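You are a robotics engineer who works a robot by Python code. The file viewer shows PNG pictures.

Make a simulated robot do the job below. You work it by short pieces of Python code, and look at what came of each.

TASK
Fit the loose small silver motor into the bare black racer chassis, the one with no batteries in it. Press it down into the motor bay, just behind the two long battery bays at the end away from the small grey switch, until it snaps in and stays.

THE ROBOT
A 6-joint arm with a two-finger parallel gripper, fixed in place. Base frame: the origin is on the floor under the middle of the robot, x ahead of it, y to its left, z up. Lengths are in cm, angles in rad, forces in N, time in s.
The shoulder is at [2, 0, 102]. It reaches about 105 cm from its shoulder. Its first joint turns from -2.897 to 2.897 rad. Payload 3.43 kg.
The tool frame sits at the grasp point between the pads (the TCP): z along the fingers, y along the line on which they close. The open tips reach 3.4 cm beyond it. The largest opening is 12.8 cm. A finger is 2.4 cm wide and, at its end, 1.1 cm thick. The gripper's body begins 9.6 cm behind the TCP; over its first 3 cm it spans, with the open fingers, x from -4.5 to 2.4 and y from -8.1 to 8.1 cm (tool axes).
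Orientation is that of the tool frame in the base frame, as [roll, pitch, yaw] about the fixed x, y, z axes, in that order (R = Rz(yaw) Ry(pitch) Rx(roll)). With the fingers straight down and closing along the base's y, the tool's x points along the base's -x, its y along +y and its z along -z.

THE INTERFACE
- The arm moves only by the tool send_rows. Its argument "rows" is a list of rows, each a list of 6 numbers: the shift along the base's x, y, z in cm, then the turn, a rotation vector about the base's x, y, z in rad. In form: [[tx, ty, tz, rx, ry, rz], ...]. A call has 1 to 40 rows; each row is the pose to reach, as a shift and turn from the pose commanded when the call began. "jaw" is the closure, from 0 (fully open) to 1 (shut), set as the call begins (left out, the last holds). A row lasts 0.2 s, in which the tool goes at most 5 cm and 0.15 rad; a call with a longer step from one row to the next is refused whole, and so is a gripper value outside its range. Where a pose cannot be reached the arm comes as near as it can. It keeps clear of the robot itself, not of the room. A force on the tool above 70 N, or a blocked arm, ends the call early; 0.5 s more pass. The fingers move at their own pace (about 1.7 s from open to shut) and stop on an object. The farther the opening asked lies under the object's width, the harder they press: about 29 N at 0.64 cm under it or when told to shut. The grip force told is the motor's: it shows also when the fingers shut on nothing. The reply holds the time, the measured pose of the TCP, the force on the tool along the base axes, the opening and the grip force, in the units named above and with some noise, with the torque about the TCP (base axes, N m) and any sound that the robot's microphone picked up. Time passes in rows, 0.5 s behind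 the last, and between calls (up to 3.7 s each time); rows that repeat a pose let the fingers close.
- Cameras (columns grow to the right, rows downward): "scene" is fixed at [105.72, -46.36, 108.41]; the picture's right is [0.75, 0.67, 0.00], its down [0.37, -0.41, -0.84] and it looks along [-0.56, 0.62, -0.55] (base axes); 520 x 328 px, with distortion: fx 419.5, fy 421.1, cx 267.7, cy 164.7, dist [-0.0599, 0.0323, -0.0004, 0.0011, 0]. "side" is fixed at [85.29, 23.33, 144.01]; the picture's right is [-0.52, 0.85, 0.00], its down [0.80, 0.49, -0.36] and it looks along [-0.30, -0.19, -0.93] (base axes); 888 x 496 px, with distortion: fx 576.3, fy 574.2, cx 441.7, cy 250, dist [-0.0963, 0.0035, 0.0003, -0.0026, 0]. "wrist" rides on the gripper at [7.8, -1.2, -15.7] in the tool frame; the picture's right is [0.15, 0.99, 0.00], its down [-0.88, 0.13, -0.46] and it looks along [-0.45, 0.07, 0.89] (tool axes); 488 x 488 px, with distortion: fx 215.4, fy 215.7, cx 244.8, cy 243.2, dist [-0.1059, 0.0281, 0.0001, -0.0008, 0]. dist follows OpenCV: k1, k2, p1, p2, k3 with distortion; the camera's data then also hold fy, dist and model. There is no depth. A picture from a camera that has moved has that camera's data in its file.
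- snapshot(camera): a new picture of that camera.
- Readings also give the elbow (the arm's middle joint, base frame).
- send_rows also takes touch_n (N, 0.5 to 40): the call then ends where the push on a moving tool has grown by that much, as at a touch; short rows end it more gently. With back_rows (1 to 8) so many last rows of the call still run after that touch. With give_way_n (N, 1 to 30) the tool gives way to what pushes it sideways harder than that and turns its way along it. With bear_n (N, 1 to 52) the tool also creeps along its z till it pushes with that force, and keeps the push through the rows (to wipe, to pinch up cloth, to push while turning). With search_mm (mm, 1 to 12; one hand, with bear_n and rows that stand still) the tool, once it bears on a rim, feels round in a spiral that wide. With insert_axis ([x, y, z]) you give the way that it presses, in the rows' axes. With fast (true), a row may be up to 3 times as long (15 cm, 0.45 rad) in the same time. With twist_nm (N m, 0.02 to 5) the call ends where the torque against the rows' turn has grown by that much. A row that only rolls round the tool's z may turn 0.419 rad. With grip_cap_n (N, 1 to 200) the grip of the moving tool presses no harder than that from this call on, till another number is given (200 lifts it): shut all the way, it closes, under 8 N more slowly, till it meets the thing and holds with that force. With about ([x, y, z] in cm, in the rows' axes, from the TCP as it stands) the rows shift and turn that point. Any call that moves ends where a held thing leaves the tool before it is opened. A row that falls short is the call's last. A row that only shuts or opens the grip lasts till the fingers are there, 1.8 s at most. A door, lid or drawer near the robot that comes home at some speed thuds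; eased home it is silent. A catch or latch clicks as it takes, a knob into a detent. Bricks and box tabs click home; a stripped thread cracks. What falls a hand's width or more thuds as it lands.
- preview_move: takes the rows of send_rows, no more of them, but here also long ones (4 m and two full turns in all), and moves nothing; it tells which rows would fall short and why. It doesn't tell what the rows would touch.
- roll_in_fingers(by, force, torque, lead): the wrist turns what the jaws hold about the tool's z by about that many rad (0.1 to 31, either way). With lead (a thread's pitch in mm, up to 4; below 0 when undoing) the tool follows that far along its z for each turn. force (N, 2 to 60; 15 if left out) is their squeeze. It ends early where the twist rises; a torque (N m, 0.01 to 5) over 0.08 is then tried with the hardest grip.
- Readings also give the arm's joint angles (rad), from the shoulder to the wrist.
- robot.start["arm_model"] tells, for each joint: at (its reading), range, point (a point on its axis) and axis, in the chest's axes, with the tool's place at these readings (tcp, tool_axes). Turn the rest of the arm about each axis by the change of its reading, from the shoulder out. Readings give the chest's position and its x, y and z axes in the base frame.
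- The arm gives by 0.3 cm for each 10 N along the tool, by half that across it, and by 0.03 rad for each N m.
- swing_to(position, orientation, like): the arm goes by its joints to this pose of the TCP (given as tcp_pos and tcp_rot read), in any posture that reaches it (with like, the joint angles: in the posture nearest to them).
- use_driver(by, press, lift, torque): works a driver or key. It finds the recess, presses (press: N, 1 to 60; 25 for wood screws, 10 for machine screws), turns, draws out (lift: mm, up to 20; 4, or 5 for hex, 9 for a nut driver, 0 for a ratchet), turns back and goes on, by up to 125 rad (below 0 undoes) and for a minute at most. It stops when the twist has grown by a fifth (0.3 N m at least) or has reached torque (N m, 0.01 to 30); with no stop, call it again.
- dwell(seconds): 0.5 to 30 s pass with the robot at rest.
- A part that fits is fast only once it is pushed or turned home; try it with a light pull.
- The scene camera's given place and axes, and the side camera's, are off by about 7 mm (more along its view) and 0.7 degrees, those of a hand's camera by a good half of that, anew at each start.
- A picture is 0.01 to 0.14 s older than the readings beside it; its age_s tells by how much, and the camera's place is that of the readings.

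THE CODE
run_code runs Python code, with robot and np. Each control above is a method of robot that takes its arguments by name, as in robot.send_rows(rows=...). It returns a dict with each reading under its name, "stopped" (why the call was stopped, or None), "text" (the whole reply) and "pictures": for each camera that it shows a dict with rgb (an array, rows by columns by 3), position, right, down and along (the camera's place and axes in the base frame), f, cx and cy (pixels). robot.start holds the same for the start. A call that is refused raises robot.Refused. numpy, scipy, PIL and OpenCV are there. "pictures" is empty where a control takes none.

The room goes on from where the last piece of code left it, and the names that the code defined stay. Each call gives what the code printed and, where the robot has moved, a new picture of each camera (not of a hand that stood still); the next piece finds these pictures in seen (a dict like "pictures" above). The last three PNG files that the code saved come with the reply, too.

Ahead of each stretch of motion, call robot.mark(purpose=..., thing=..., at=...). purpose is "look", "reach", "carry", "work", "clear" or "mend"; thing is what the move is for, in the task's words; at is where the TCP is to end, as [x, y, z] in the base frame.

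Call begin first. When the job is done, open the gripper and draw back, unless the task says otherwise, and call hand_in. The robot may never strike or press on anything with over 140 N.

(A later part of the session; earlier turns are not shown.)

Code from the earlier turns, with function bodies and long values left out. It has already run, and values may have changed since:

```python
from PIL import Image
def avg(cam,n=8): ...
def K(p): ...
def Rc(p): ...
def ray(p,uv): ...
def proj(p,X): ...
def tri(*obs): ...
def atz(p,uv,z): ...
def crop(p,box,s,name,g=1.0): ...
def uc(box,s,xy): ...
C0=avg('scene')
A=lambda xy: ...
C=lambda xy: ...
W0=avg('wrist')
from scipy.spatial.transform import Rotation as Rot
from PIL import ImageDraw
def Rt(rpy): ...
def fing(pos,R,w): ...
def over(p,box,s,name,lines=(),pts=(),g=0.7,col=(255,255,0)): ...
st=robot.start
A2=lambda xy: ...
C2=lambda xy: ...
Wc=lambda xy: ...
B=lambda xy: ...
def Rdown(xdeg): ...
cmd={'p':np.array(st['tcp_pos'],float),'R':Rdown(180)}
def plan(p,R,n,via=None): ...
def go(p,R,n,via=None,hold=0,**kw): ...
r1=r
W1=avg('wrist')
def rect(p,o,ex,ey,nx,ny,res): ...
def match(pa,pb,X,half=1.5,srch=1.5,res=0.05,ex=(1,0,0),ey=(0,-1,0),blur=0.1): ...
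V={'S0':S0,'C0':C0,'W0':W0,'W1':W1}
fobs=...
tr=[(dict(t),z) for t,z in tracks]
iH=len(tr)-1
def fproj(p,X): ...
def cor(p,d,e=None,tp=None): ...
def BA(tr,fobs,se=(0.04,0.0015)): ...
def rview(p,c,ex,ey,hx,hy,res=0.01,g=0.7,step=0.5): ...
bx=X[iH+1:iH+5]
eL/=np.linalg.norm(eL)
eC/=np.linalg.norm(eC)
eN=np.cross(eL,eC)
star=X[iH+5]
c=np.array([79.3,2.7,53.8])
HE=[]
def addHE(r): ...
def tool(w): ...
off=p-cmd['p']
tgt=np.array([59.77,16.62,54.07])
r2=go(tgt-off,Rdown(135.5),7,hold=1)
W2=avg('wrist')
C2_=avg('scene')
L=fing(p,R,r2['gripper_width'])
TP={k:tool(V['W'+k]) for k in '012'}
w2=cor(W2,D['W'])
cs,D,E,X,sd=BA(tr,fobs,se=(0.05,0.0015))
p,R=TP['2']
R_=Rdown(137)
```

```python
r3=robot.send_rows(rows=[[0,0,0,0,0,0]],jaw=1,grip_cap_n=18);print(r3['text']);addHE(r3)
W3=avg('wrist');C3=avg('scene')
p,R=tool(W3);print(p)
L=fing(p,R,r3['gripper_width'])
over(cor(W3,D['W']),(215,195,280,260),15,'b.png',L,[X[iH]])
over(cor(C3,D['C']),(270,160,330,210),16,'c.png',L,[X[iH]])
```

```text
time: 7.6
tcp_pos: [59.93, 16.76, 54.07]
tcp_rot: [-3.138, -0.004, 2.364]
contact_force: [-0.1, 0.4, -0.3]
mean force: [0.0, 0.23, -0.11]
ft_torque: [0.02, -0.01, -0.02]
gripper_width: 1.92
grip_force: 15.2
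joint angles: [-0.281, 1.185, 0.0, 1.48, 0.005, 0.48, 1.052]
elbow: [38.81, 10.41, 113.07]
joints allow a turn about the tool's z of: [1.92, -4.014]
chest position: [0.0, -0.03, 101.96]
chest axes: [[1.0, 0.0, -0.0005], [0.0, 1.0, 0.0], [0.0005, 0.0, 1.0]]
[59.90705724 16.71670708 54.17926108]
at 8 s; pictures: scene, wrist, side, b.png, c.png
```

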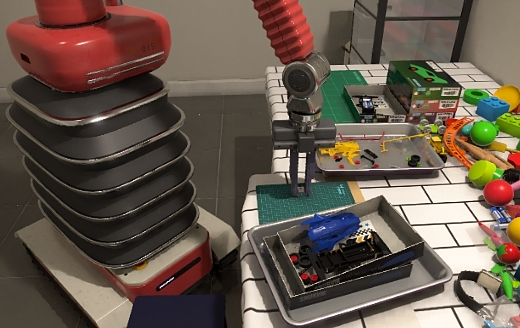

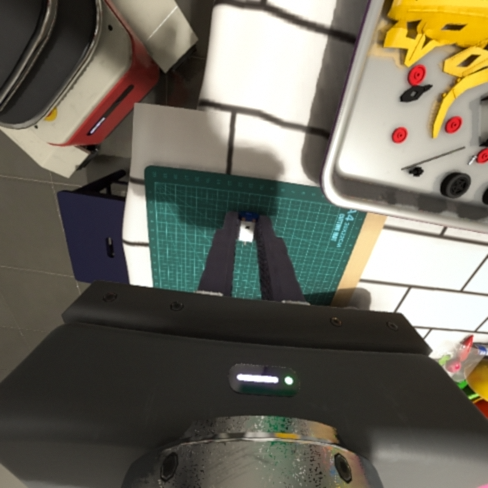

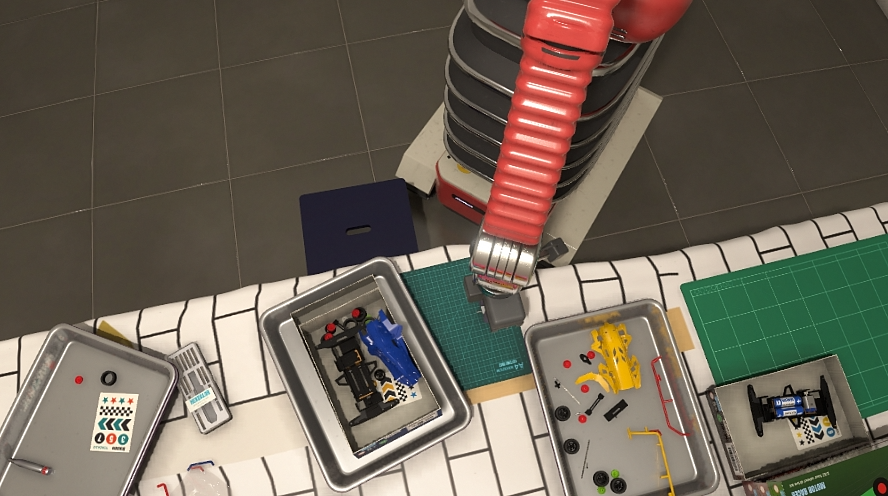

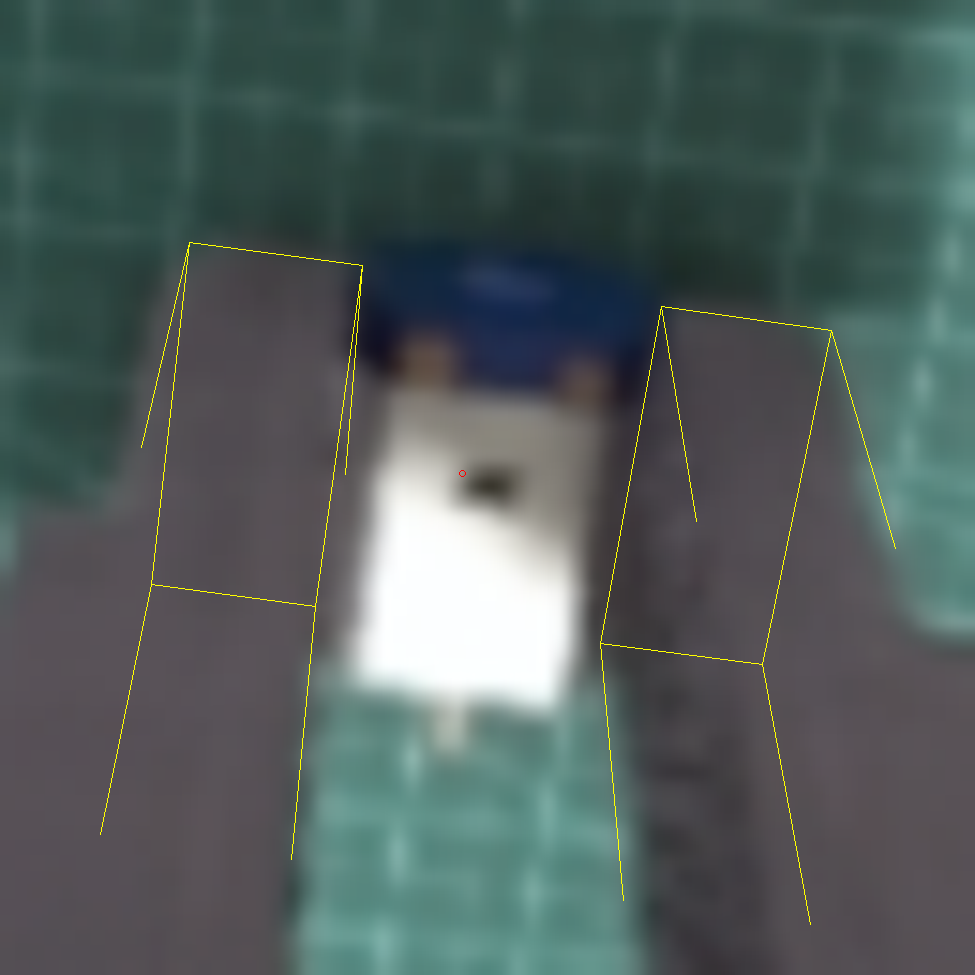

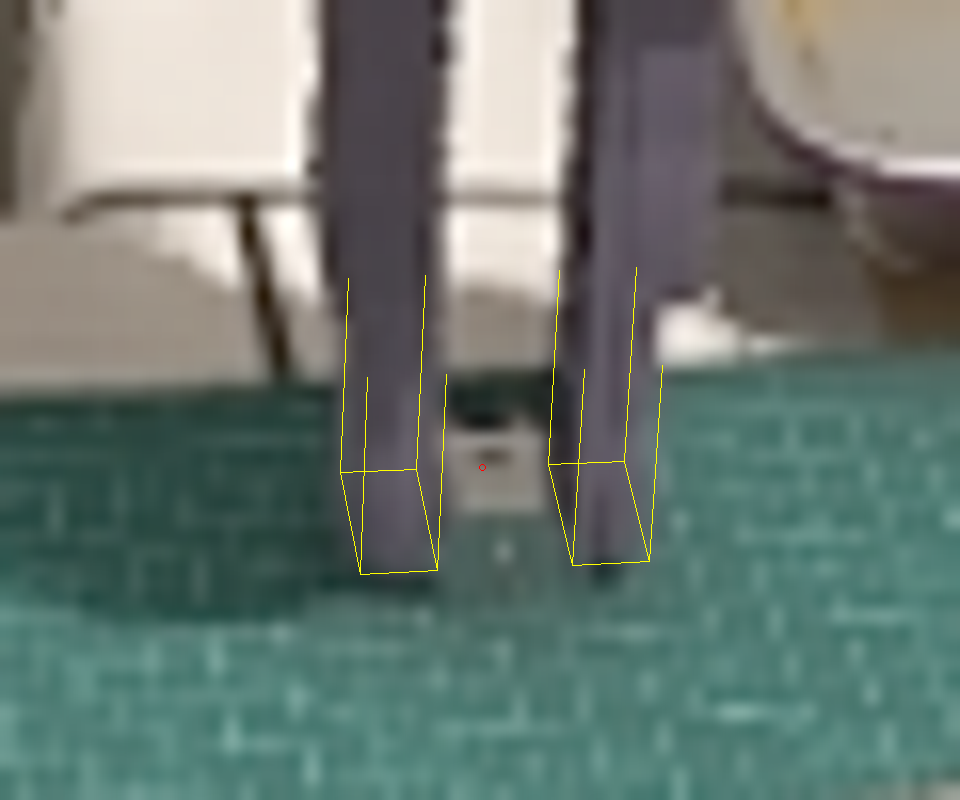

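```python
bx=X[iH+1:iH+5]
eL=(bx[2]+bx[3]-bx[0]-bx[1]);eL/=np.linalg.norm(eL);print(np.degrees(np.arcsin(eL[2])),np.degrees(np.arctan2(eL[1],eL[0])))
def frame(yaw,tilt):
    a,t=np.radians([yaw,tilt]);eL=np.array([np.cos(a)*np.cos(t),np.sin(a)*np.cos(t),np.sin(t)]);eC=np.array([-np.sin(a),np.cos(a),0]);return eL,eC,np.cross(eL,eC)
eL,eC,eN=frame(59.3,9.8)
RB=np.array([eC,eL,-eN]).T
bay=np.array([79.25,2.62,53.8])
off=np.array([59.9,16.72,54.1])-cmd['p'];print(off)
hov=bay+10.5*eN
P0=cmd['p'];P1=P0+[0,0,14];P3=hov-off;P2=np.array([75,3.5,71.5])
rv=Rot.from_matrix(RB@cmd['R'].T).as_rotvec();rows=[]
n=18
for i in range(1,n+1):
    t=i/n;s=t*t*(3-2*t);q=(1-s)**3*P0+3*s*(1-s)**2*P1+3*s*s*(1-s)*P2+s**3*P3
    u=np.clip((s-0.08)/0.92,0,1)
    rows.append([*map(float,q-P0),*map(float,rv*u)])
print(robot.preview_move(rows=rows+[[*map(float,bay+3*eN-P0),*map(float,rv)]])['text'])
robot.mark(purpose="carry",thing="small silver motor to the motor bay of the bare black chassis",at=(bay+3.4*eN).round(2).tolist())
r4=robot.send_rows(rows=rows);print(r4['text']);addHE(r4)
cmd['p']=P3;cmd['R']=RB
W4=avg('wrist',16);C4=avg('scene');S4=avg('side')
p,R=tool(W4);print(p,hov)
crop(W4,(190,160,330,260),8,'a.png',0.55)
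crop(W4,(215,195,280,260),15,'b.png',0.7)
crop(C4,(295,190,375,290),10,'c.png',0.55)
```

```text
9.719060524821778 59.613300820162294
[-0.10627613  0.08330886  0.15270268]
every row is in reach
time: 11.7
tcp_pos: [78.55, 1.16, 64.03]
tcp_rot: [2.97, 0.001, 2.603]
contact_force: [0.1, 1.2, 0.4]
ft_torque: [0.03, 0.0, -0.03]
gripper_width: 1.92
grip_force: 15.4
joint angles: [0.035, 1.288, 0.0, 0.909, 0.197, 0.867, 0.382]
elbow: [41.32, -1.5, 109.11]
joints allow a turn about the tool's z of: [2.618, -3.316]
chest position: [0.01, -0.03, 101.96]
chest axes: [[1.0, 0.0, -0.0006], [0.0, 1.0, 0.0], [0.0006, 0.0, 1.0]]
[78.49944504  1.17843332 64.05838216] [78.33755783  1.08327224 64.14678293]
at 12 s; pictures: scene, wrist, side, a.png, b.png, c.png
```

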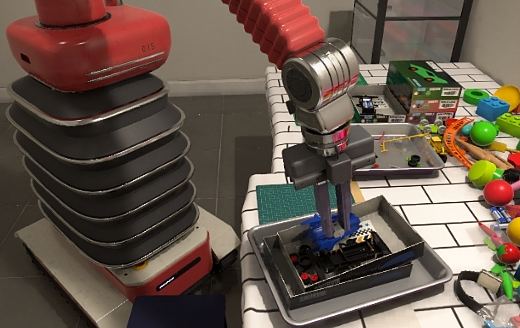

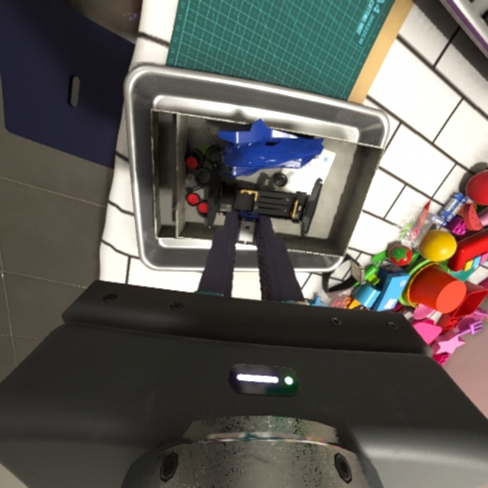

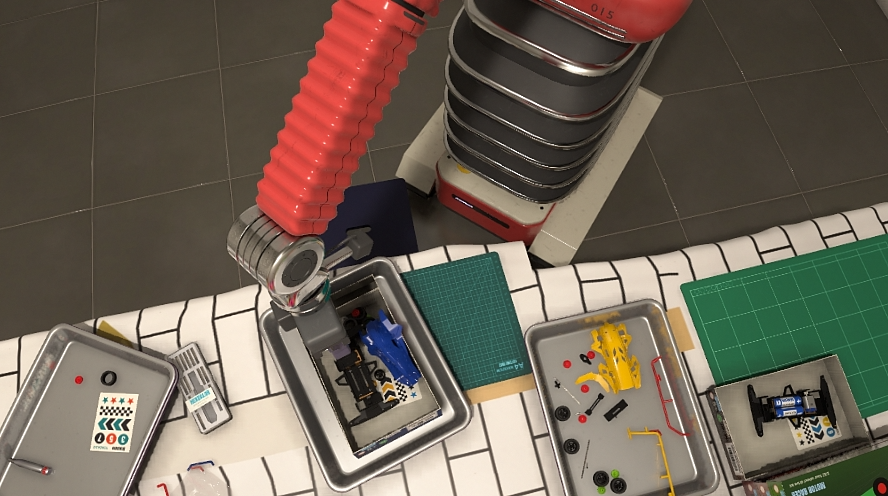

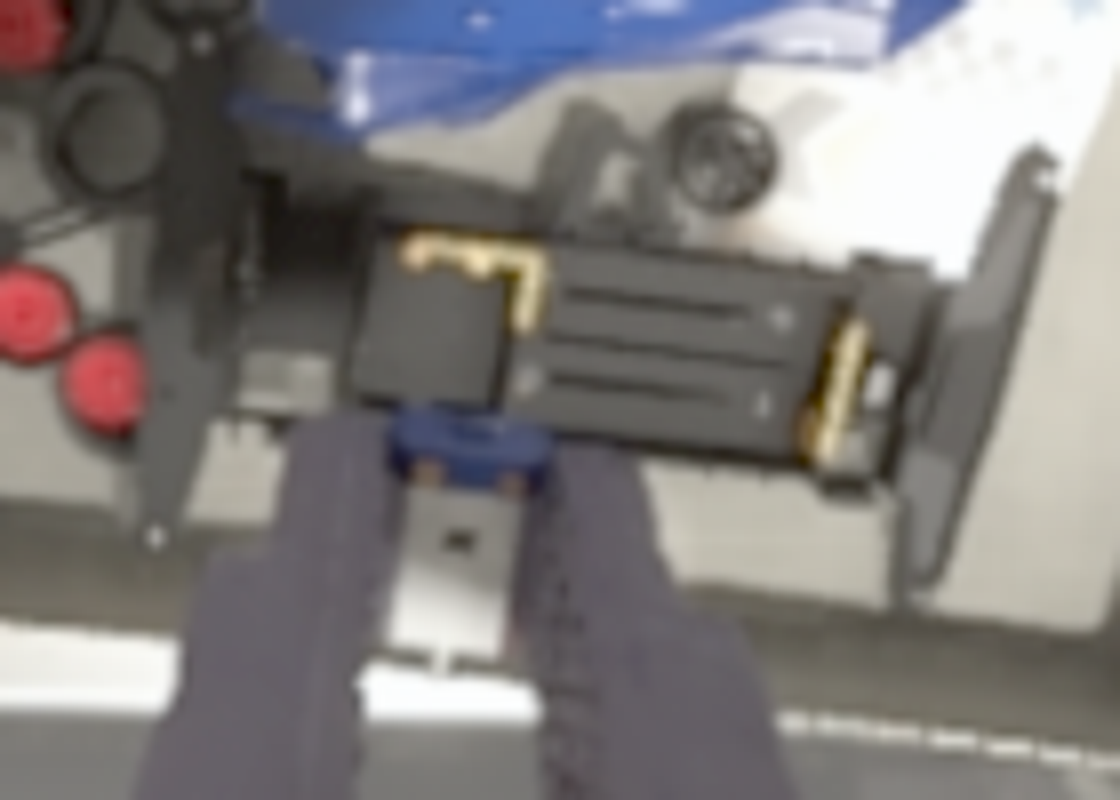

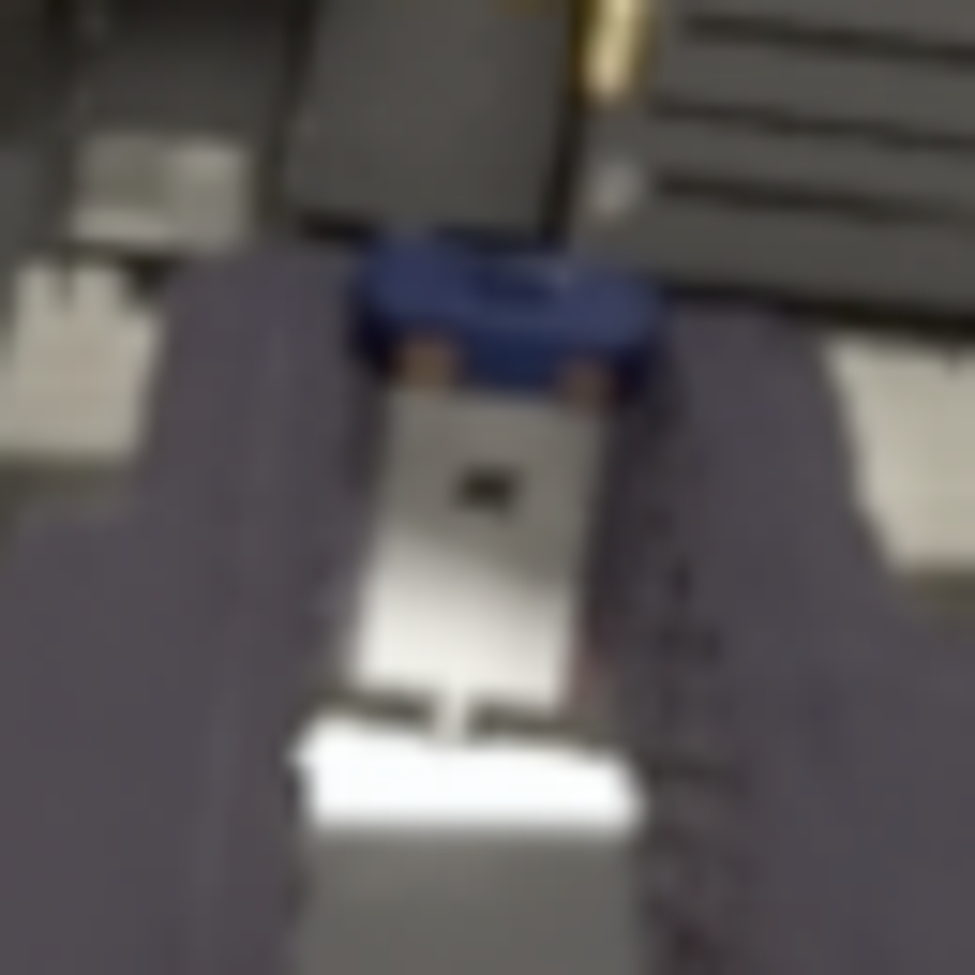

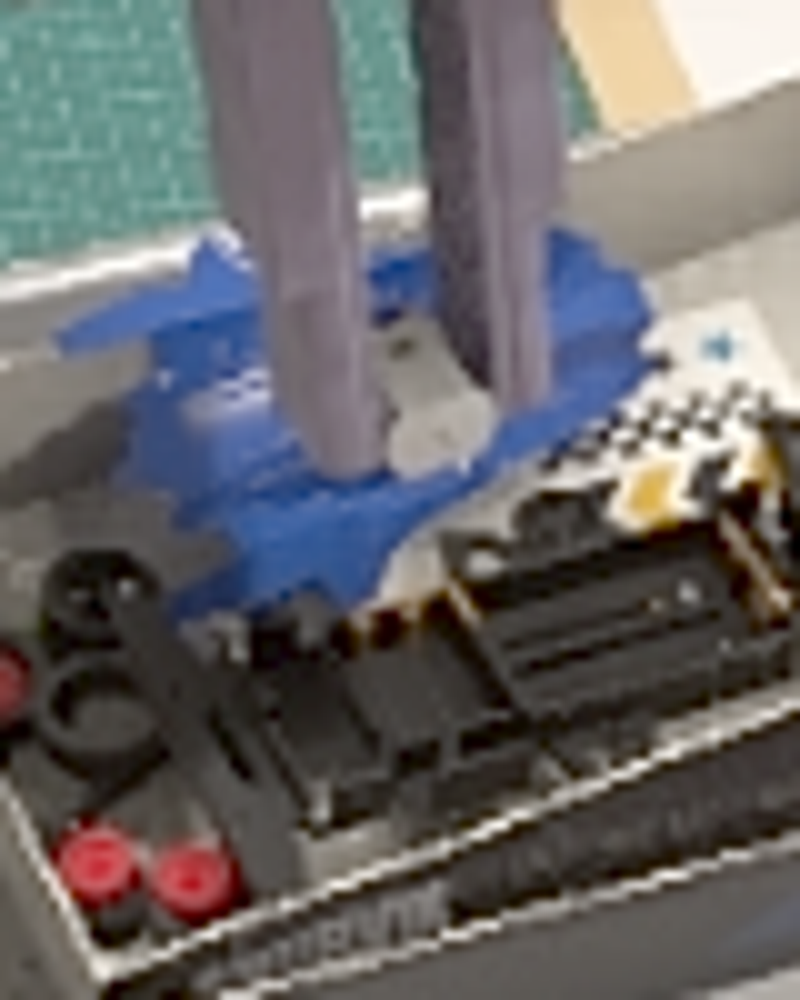

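```python
V['W4']=W4;V['C4']=C4;V['S4']=S4
TP={k:tool(V['W'+k]) for k in '0124'}
w4=cor(W4,D['W'])
ims=[rect(p,(50,35,49.95),(1,0,0),(0,-1,0),700,800,0.075) for p in (cs['S0'],w4)]
Image.fromarray(np.hstack(ims)).save('a.png')
Image.fromarray(np.vstack([rview(p,bay+2*eL,eL,eC,9,5,res=0.018,g=0.5,step=1) for p in (cs['S0'],w4)])).save('b.png')
crop(W4,(140,95,400,270),5,'c.png',0.7)
```

```text
at 12 s; pictures: a.png, b.png, c.png
```

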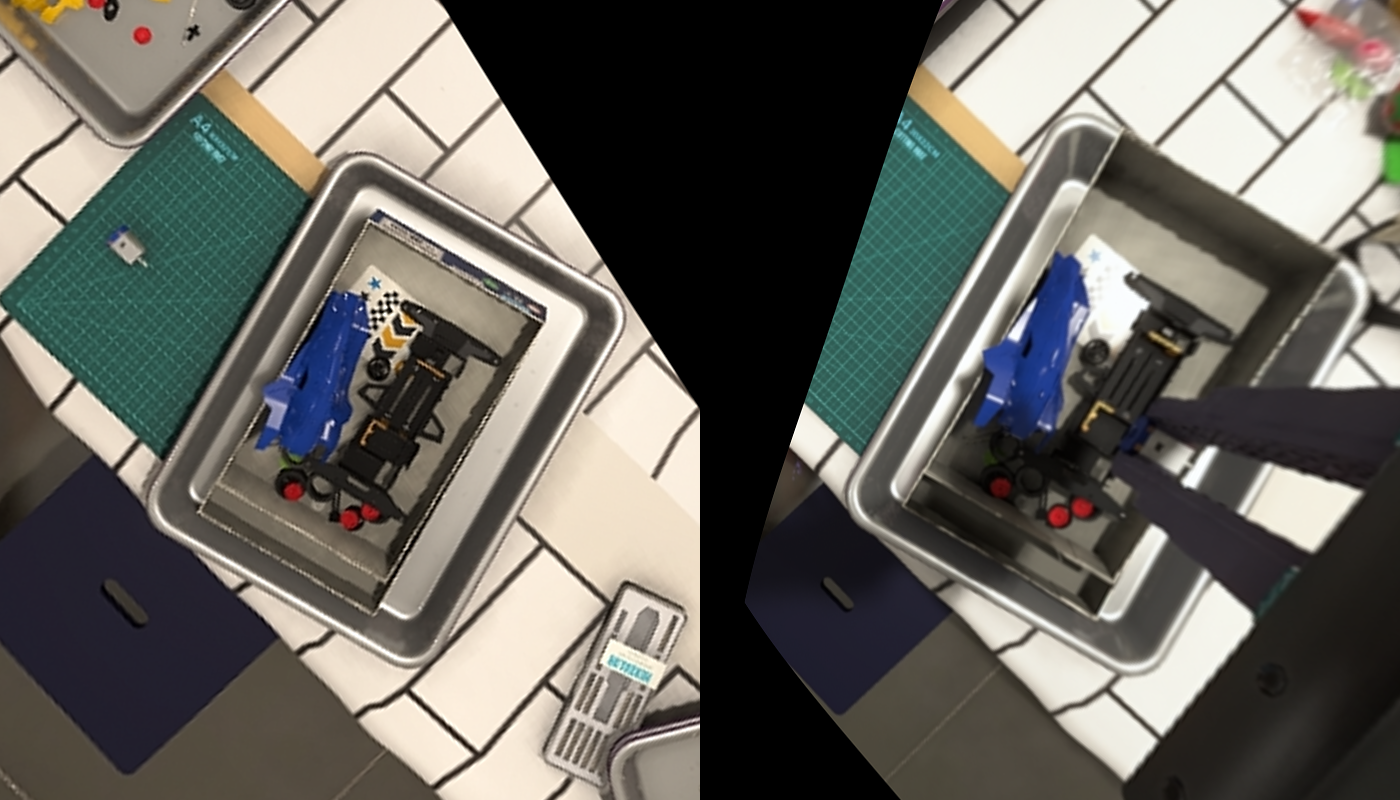

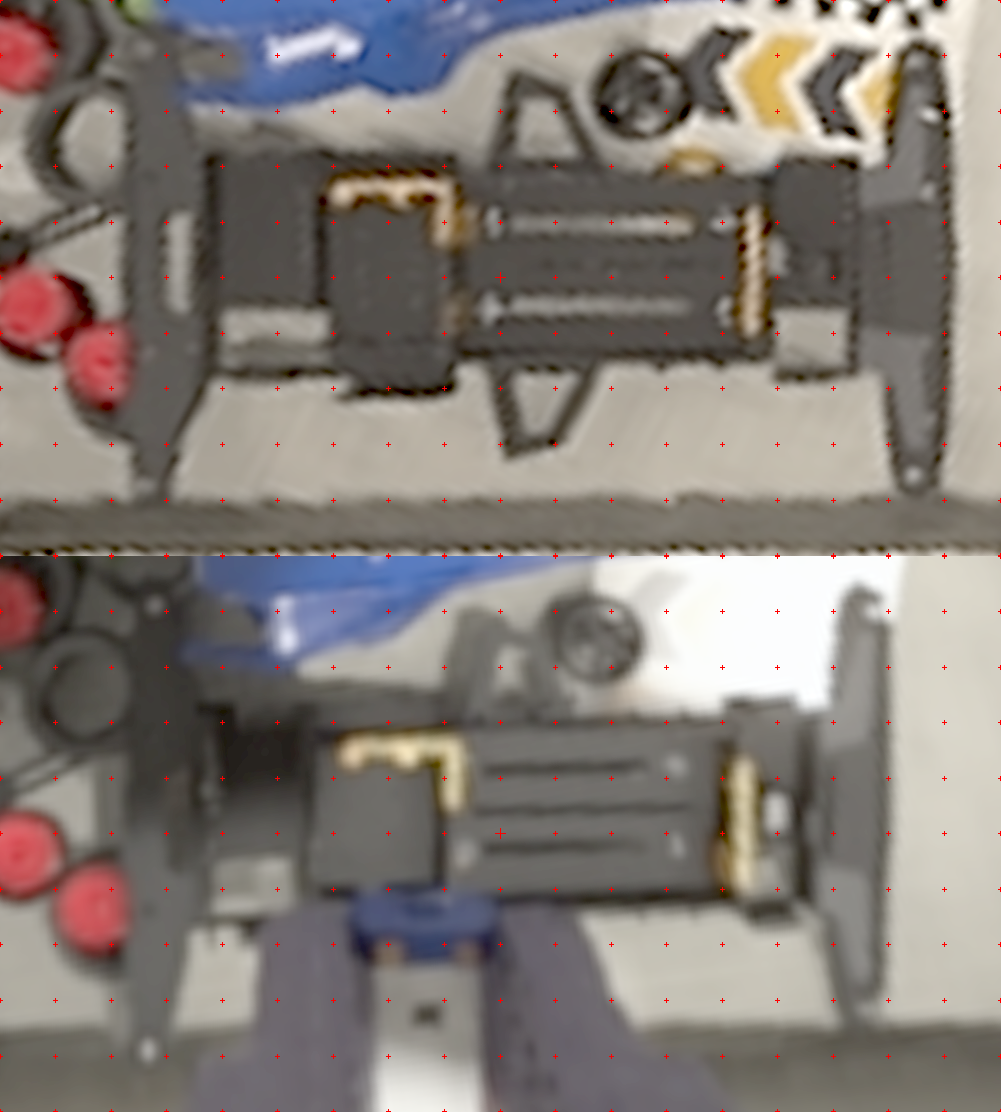

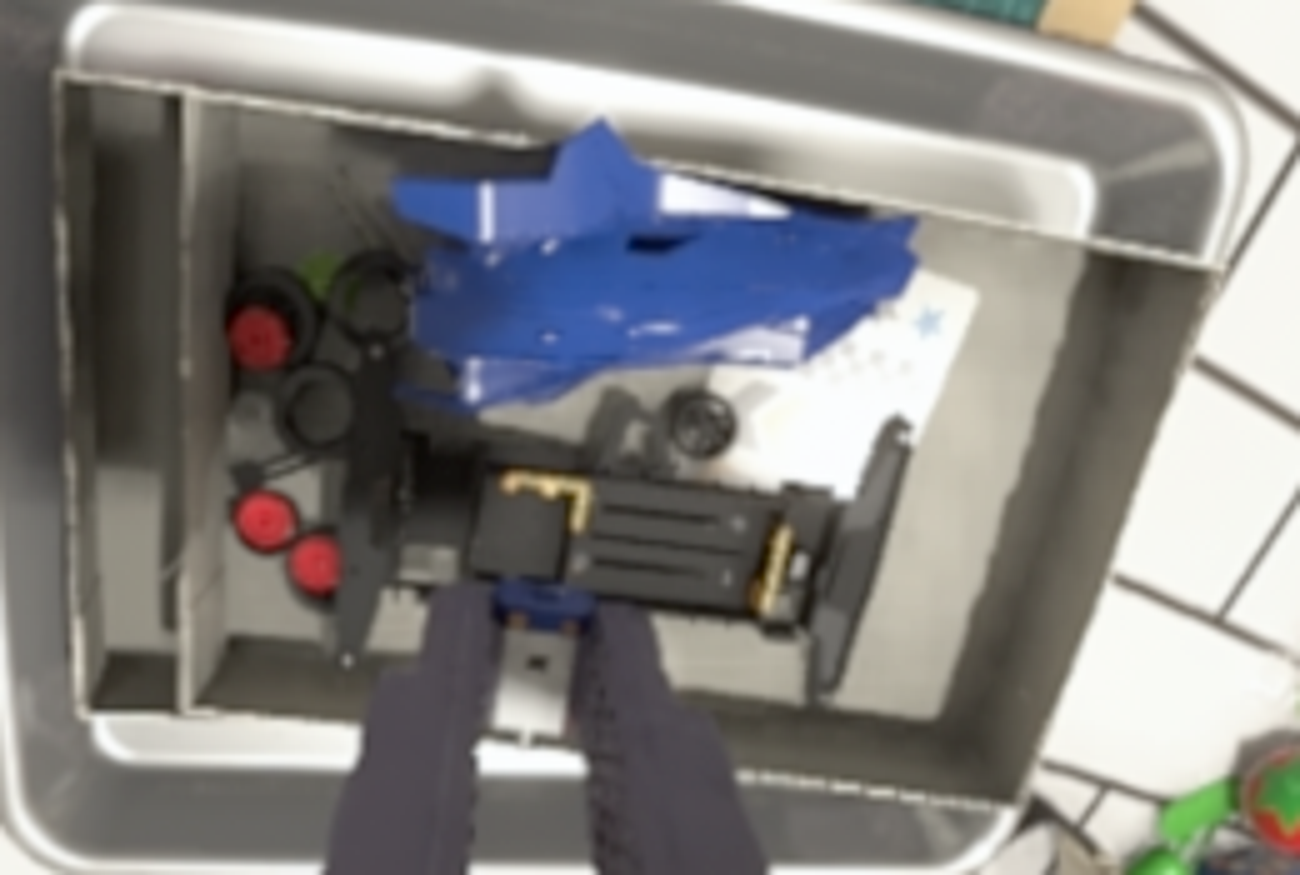

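```python
Wb=lambda xy:uc((140,95),5,xy); Wa=lambda xy:uc((190,160),8,xy)
tr=tr[:iH+6]
for i,xy in zip(range(iH+1,iH+6),[(183,711),(186,91),(1222,268),(1020,807),(930,320)]):tr[i][0]['W4']=Wb(xy)
for i in (4,6):
    q,sc,d=match(cs['S0'],w4,atz(cs['S0'],tr[i][0]['S0'],X[i][2]),1.0,0.8);print(i,sc,d)
    if sc>.75:tr[i][0]['W4']=q
def addtrack(Xi,h,cams,ex=(1,0,0),ey=(0,-1,0),thr=0.8):
    t={'S0':proj(cs['S0'],Xi)[0]}
    for k in cams:
        q,sc,d=match(cs['S0'],w4 if k=='W4' else cs[k],Xi,h,0.8,ex=ex,ey=ey);print(k,round(sc,2),d)
        if sc>thr:t[k]=q
    if len(t)>1:tr.append((t,None))
addtrack(np.array([50+405*.075,35-690*.075,49.9]),1.0,['W4','C0'])
addtrack(np.array([50+315*.075,35-22*.075,49.9]),1.0,['W4','C0','W1','W2'])
addtrack(bay+eL*(-6.35)+eC*(-0.5)-0.6*eN,0.8,['W4','C0'],eL,-eC)
addtrack(bay+eL*(-6.7)+eC*(4.0)-0.5*eN,0.8,['W4','C0'],eL,-eC)
i0=len(tr)
for n,a,c,w in [('cu corner',(462,452),(452,238),(535,258)),('front cu r',(565,745),(722,170),(856,325)),('front cu l',(445,798),(785,250),(825,457))]:
    tr.append(({'S0':A2(a),'C0':C2(c),'W4':Wa(w)},None))
tr.append(({'S0':A((53,271)),'C0':C((254,636)),'W4':Wb((84,712))},None))
tr.append(({'S0':A((463,72)),'C0':C((118,339)),'W4':Wb((60,73))},None))
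tr.append(({'C4':uc((295,190),10,(402,347)),'W4':uc((215,195),15,(487,487))},None));iM=len(tr)-1
cs,D,E,X,sd=BA(tr,fobs,se=(0.05,0.0015))
BF=np.array([eL,eC,eN])
for i in range(iH,len(tr)):print(i,(BF@(X[i]-bay)).round(2),sd[i].round(2),{k:(fproj(cs[k],X[i])-uv).round(1).tolist() for k,uv in tr[i][0].items()})
p,R=TP['4'];print('hole in tool',R.T@(X[iM]-p-E['4'][:3]),'tcp',BF@(p+E['4'][:3]-bay))
bx=X[iH+1:iH+5]
e=(bx[2]+bx[3]-bx[0]-bx[1]);e/=np.linalg.norm(e);print(np.degrees(np.arcsin(e[2])),np.degrees(np.arctan2(e[1],e[0])))
Image.fromarray(np.hstack([rview(cs[k],bay+0.0*eN,eL,eC,2.5,3,res=0.01,g=0.5) for k in ('S0','W4','C0')])).save('b.png')
crop(C0,(335,80,410,130),14,'c.png',0.6)
Rr=lambda xy:uc((735,365),9,xy)
for z in (51,52):
    print([atz(cs['S0'],Rr(q),z).round(2) for q in [(133,200),(230,618),(787,110),(902,550),(692,352)]])
```

```text
4 0.9899026155471802 [0.08471943 0.15307144 0.        ]
6 0.938997745513916 [0.08932187 0.13296557 0.        ]
W4 0.99 [0.06282077 0.00480675 0.        ]
C0 0 None
W4 0.99 [0.05796893 0.17309194 0.        ]
C0 0.96 [-0.01820638 -0.00416585  0.        ]
W1 0.98 [0.02009177 0.0295947  0.        ]
W2 0.97 [0.00636119 0.01214992 0.        ]
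W4 0.91 [-0.03225329 -0.01545659 -0.00513994]
C0 0.56 [ 0.19278523 -0.26893206 -0.02294143]
W4 0.93 [0.01244498 0.06175256 0.01026911]
C0 0.9 [ 0.09334709 -0.25897368 -0.03023145]
chi2 66.35257321559612 dof 153 finger [ 0.061 -0.005]
S [-0.0128 -0.0854  0.0773  0.0009  0.0014  0.0131]
C [ 0.3132 -0.3099  0.4716 -0.0022 -0.0019 -0.0032]
W [-0.0439 -0.0081 -0.3803  0.004   0.0033 -0.0026]
0 [ 0.0055  0.0022  0.0197 -0.0006 -0.0006 -0.    ]
1 [-0.0039 -0.0639  0.0369 -0.0002  0.      0.0005]
2 [ 0.0285  0.0764 -0.0193  0.0007 -0.0004 -0.0005]
4 [-0.0296 -0.0205 -0.0353 -0.0004  0.0004  0.    ]
19 [ 1.72 24.06 -2.64] [0.05 0.05 0.12] {'S0': [-0.1, 0.0], 'C0': [0.3, -0.1], 'W1': [-0.1, 0.2], 'W2': [-0.1, -0.2]}
20 [-8.27 -5.04  1.71] [0.06 0.06 0.11] {'S0': [-0.7, -0.2], 'C0': [0.0, -0.1], 'W4': [0.2, -0.3]}
21 [-8.34  9.06  1.72] [0.06 0.05 0.13] {'S0': [-0.1, -0.4], 'C0': [-0.4, 0.1], 'W4': [0.4, 0.1]}
22 [14.07  9.14  1.75] [0.06 0.07 0.12] {'S0': [-0.3, 0.1], 'C0': [0.3, -0.3], 'W4': [-0.1, -0.3]}
23 [14.15 -4.81  1.69] [0.08 0.07 0.12] {'S0': [0.1, 0.3], 'C0': [-0.1, -0.3], 'W4': [-0.3, 0.0]}
24 [ 9.26  6.67 -2.01] [0.06 0.07 0.13] {'S0': [0.6, -0.1], 'C0': [-0.1, -0.0], 'W4': [-0.1, 0.4]}
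25 [-16.51 -10.92  -1.16] [0.08 0.13 0.22] {'S0': [-0.0, -0.1], 'W4': [0.1, -0.0]}
26 [22.58 20.54 -7.85] [0.07 0.07 0.12] {'S0': [0.1, -0.1], 'W4': [-0.0, 0.0], 'C0': [0.0, 0.0], 'W1': [-0.1, -0.0], 'W2': [0.1, 0.0]}
27 [-6.47 -0.56 -0.93] [0.07 0.07 0.23] {'S0': [-0.0, -0.0], 'W4': [0.0, -0.0]}
28 [-6.75  3.99 -0.75] [0.06 0.05 0.12] {'S0': [0.2, 0.1], 'W4': [-0.2, 0.1], 'C0': [0.1, -0.0]}
29 [1.1  1.65 0.06] [0.06 0.06 0.12] {'S0': [-0.0, 0.2], 'C0': [-0.3, -0.1], 'W4': [0.0, 0.0]}
30 [ 6.45  1.22 -0.46] [0.07 0.06 0.12] {'S0': [0.1, -0.5], 'C0': [0.3, 0.3], 'W4': [0.2, 0.1]}
31 [ 6.44 -1.01 -0.34] [0.07 0.06 0.12] {'S0': [0.0, -0.0], 'C0': [-0.1, 0.1], 'W4': [0.1, 0.0]}
32 [-10.93  -5.52   1.63] [0.06 0.06 0.11] {'S0': [0.1, -0.0], 'C0': [0.1, 0.0], 'W4': [-0.1, -0.0]}
33 [-11.02   9.13   1.7 ] [0.06 0.05 0.12] {'S0': [-0.1, 0.5], 'C0': [0.1, -0.0], 'W4': [-0.2, -0.1]}
34 [0.08 0.17 7.97] [0.06 0.05 0.11] {'C4': [0.1, -0.0], 'W4': [-0.0, -0.0]}
hole in tool [ 0.25500522 -0.03134165  2.38336939] tcp [ 0.10880878 -0.07565715 10.35567074]
9.814843838195321 59.7168289341091
[array([48.35, 60.23, 51.  ]), array([54.34, 64.78, 51.  ]), array([40.1 , 70.93, 51.  ]), array([46.6 , 75.85, 51.  ]), array([45.33, 70.85, 51.  ])]
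[array([48.75, 59.84, 52.  ]), array([54.67, 64.33, 52.  ]), array([40.59, 70.42, 52.  ]), array([47.01, 75.29, 52.  ]), array([45.76, 70.34, 52.  ])]
at 12 s; pictures: b.png, c.png
```

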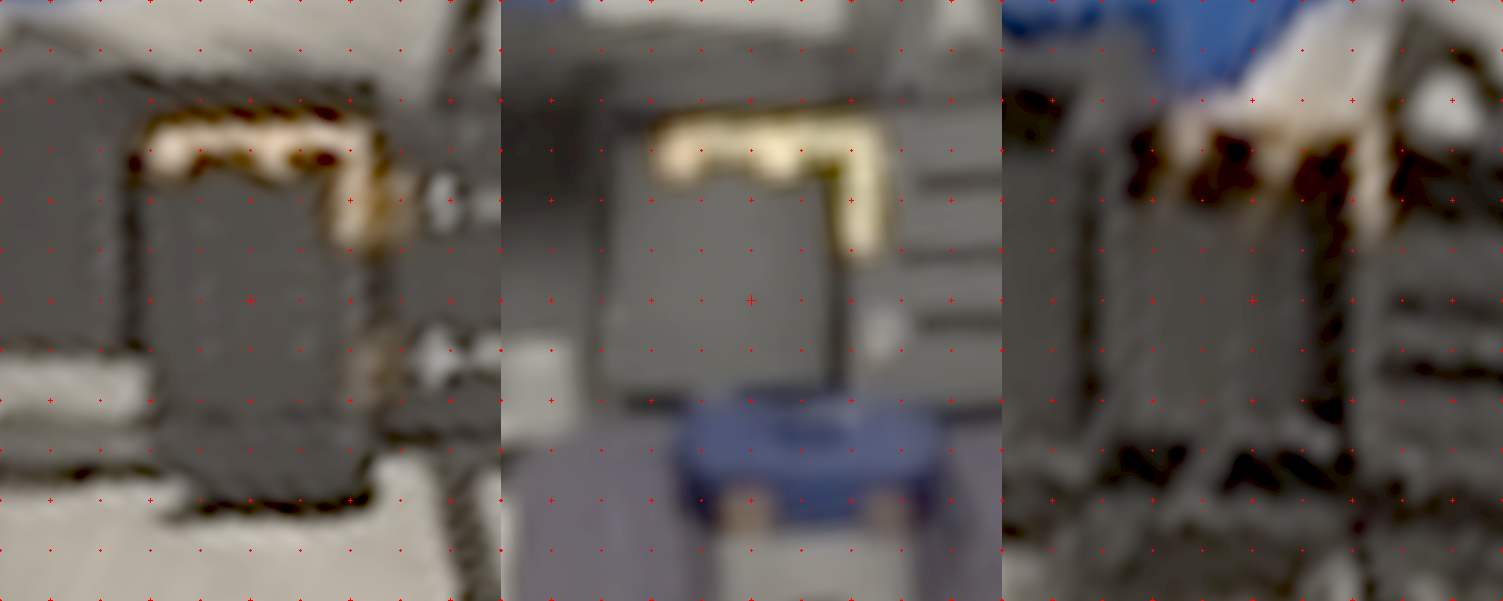

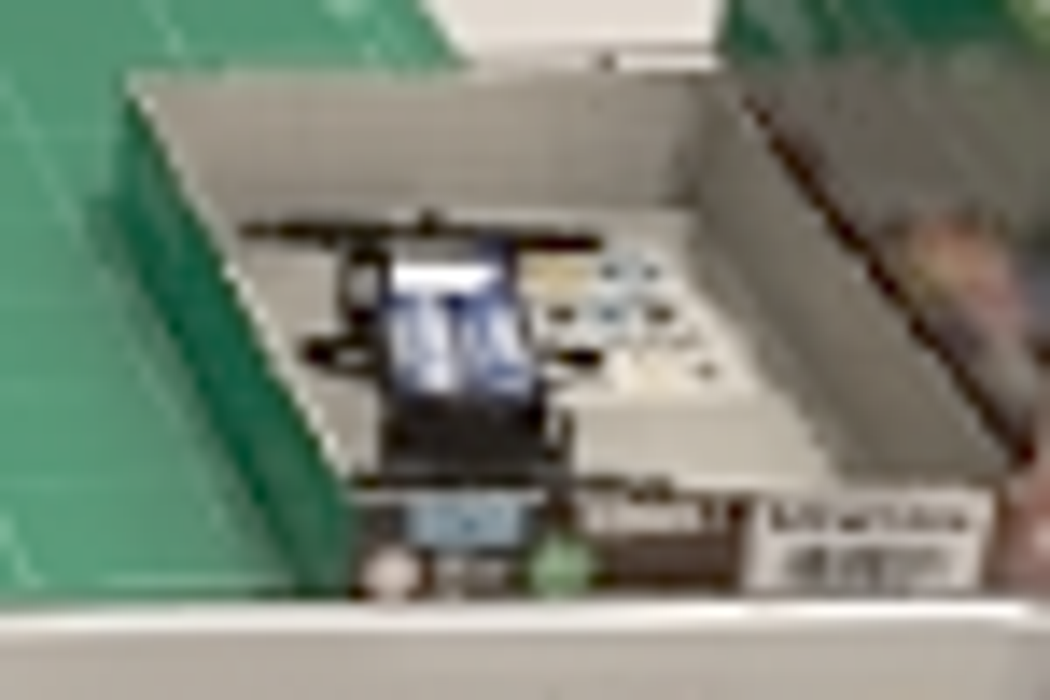

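```python
rL=np.array([0.588,-0.809,0]);rC=np.array([0.809,0.588,0])
a=rview(cs['S0'],np.array([45.95,70.0,52.1])+2*rL,rL,rC,9,5,res=0.018,g=0.5,step=1)
b=rview(cs['S0'],bay+1.77*eL+0.18*eC,eL,eC,9,5,res=0.018,g=0.5,step=1)
Image.fromarray(np.vstack([a,b])).save('a.png')
def motor(c,ex,ey,ez):
    th=np.linspace(-0.848,0.848,7);prof=[(np.cos(t),np.sin(t)) for t in th]+[(-np.cos(t),-np.sin(t)) for t in th]
    L=[]
    for x in (-1.25,0.75,1.25):
        q=[c+x*ex+a*ey+b*ez for a,b in prof];L+=[(q[i],q[(i+1)%14]) for i in range(14)]
    for i in (0,6,7,13):a,b=prof[i];L.append((c-1.25*ex+a*ey+b*ez,c+1.25*ex+a*ey+b*ez))
    L.append((c-1.25*ex,c-2.2*ex));return L
def baym(l0=-1.33,l1=0.87,c0=-1.18,c1=1.55,n0=-0.95,n1=0.0):
    q=[(l0,c0),(l1,c0),(l1,c1),(l0,c1)];L=[]
    P_=lambda a,n:bay+a[0]*eL+a[1]*eC+n*eN
    for i in range(4):L+=[(P_(q[i],n0),P_(q[(i+1)%4],n0)),(P_(q[i],n1),P_(q[(i+1)%4],n1)),(P_(q[i],n0),P_(q[i],n1))]
    return L
p,R=TP['4'];p=p+E['4'][:3]
mc=np.array([0.03,0,3.2])
L=motor(p+R@mc,R[:,0],R[:,1],-R[:,2])+baym()
over(cs['W4'],(220,180,280,250),15,'b.png',L,g=0.55)
over(cs['C4'],(315,215,360,275),17,'c.png',L,g=0.55)
```

```text
at 12 s; pictures: a.png, b.png, c.png
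```

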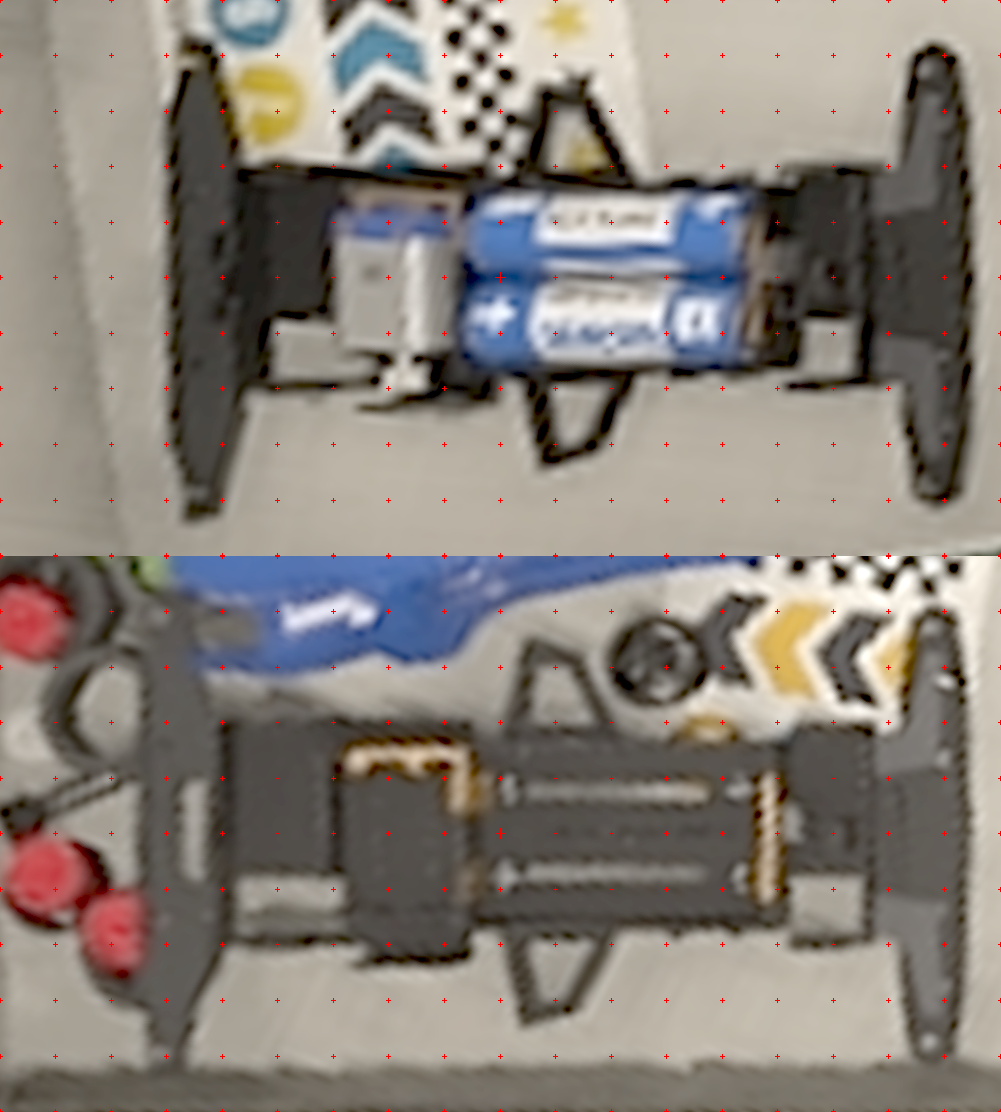

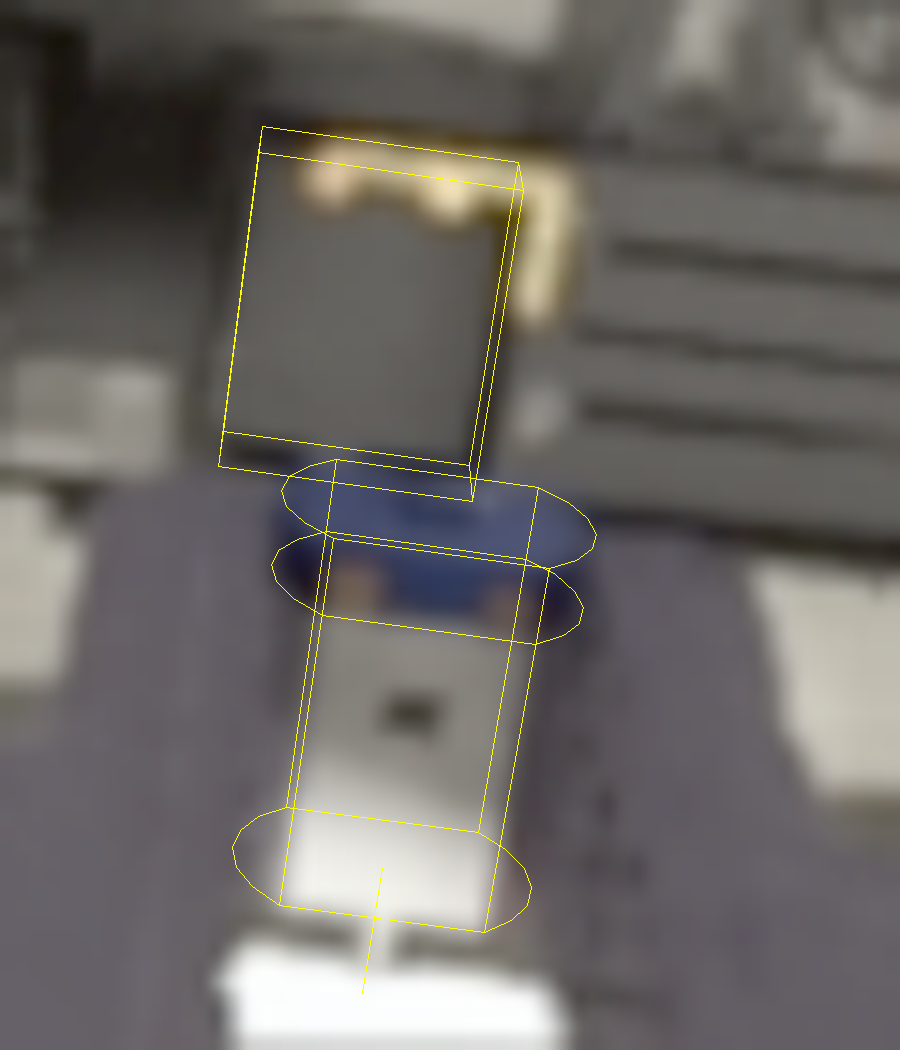

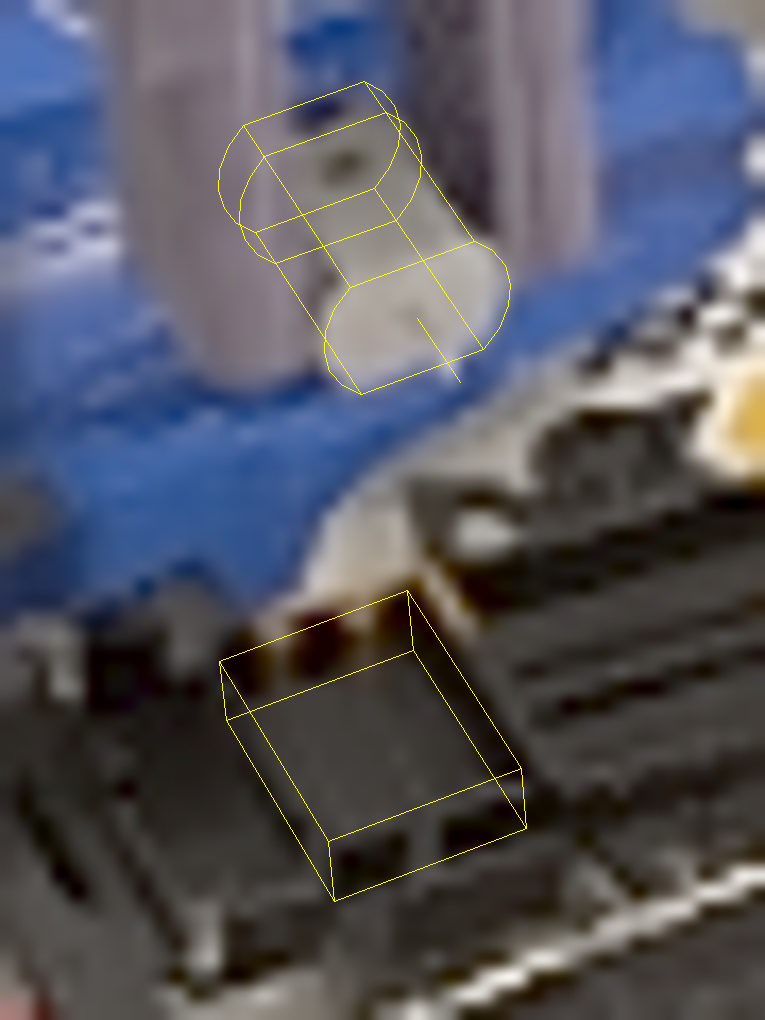

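```python
Cr=lambda xy:uc((335,80),14,xy)
for n,a,c in [('rear-',(787,95),(243,230)),('rear+',(903,567),(603,243)),('front+',(232,642),(672,490)),('side-',(475,188),(302,352)),('side+',(562,562),(600,357)),('star',(603,695),(708,371)),('8',(862,605),(612,313)),('motor',(682,345),(460,272))]:
    q=tri((cs['S0'],Rr(a)),(cs['C0'],Cr(c)));print(n,q)
crop(W4,(200,155,270,235),14,'a.png',0.5)
crop(W4,(255,165,335,245),13,'b.png',0.5)
crop(C0,(300,230,400,290),14,'c.png',0.5)
```

```text
rear- (array([39.62, 71.1 , 50.49]), [0.04, 0.04])
rear+ (array([46.62, 76.25, 50.5 ]), [0.05, 0.05])
front+ (array([54.53, 65.12, 50.64]), [0.06, 0.06])
side- (array([44.39, 66.22, 50.42]), [0.06, 0.06])
side+ (array([49.97, 70.14, 50.66]), [0.09, 0.09])
star (array([51.73, 71.97, 50.25]), [0.0, 0.0])
8 (array([46.86, 76.87, 48.52]), [0.08, 0.08])
motor (array([45.7 , 70.42, 51.5 ]), [0.18, 0.18])
at 12 s; pictures: a.png, b.png, c.png
```

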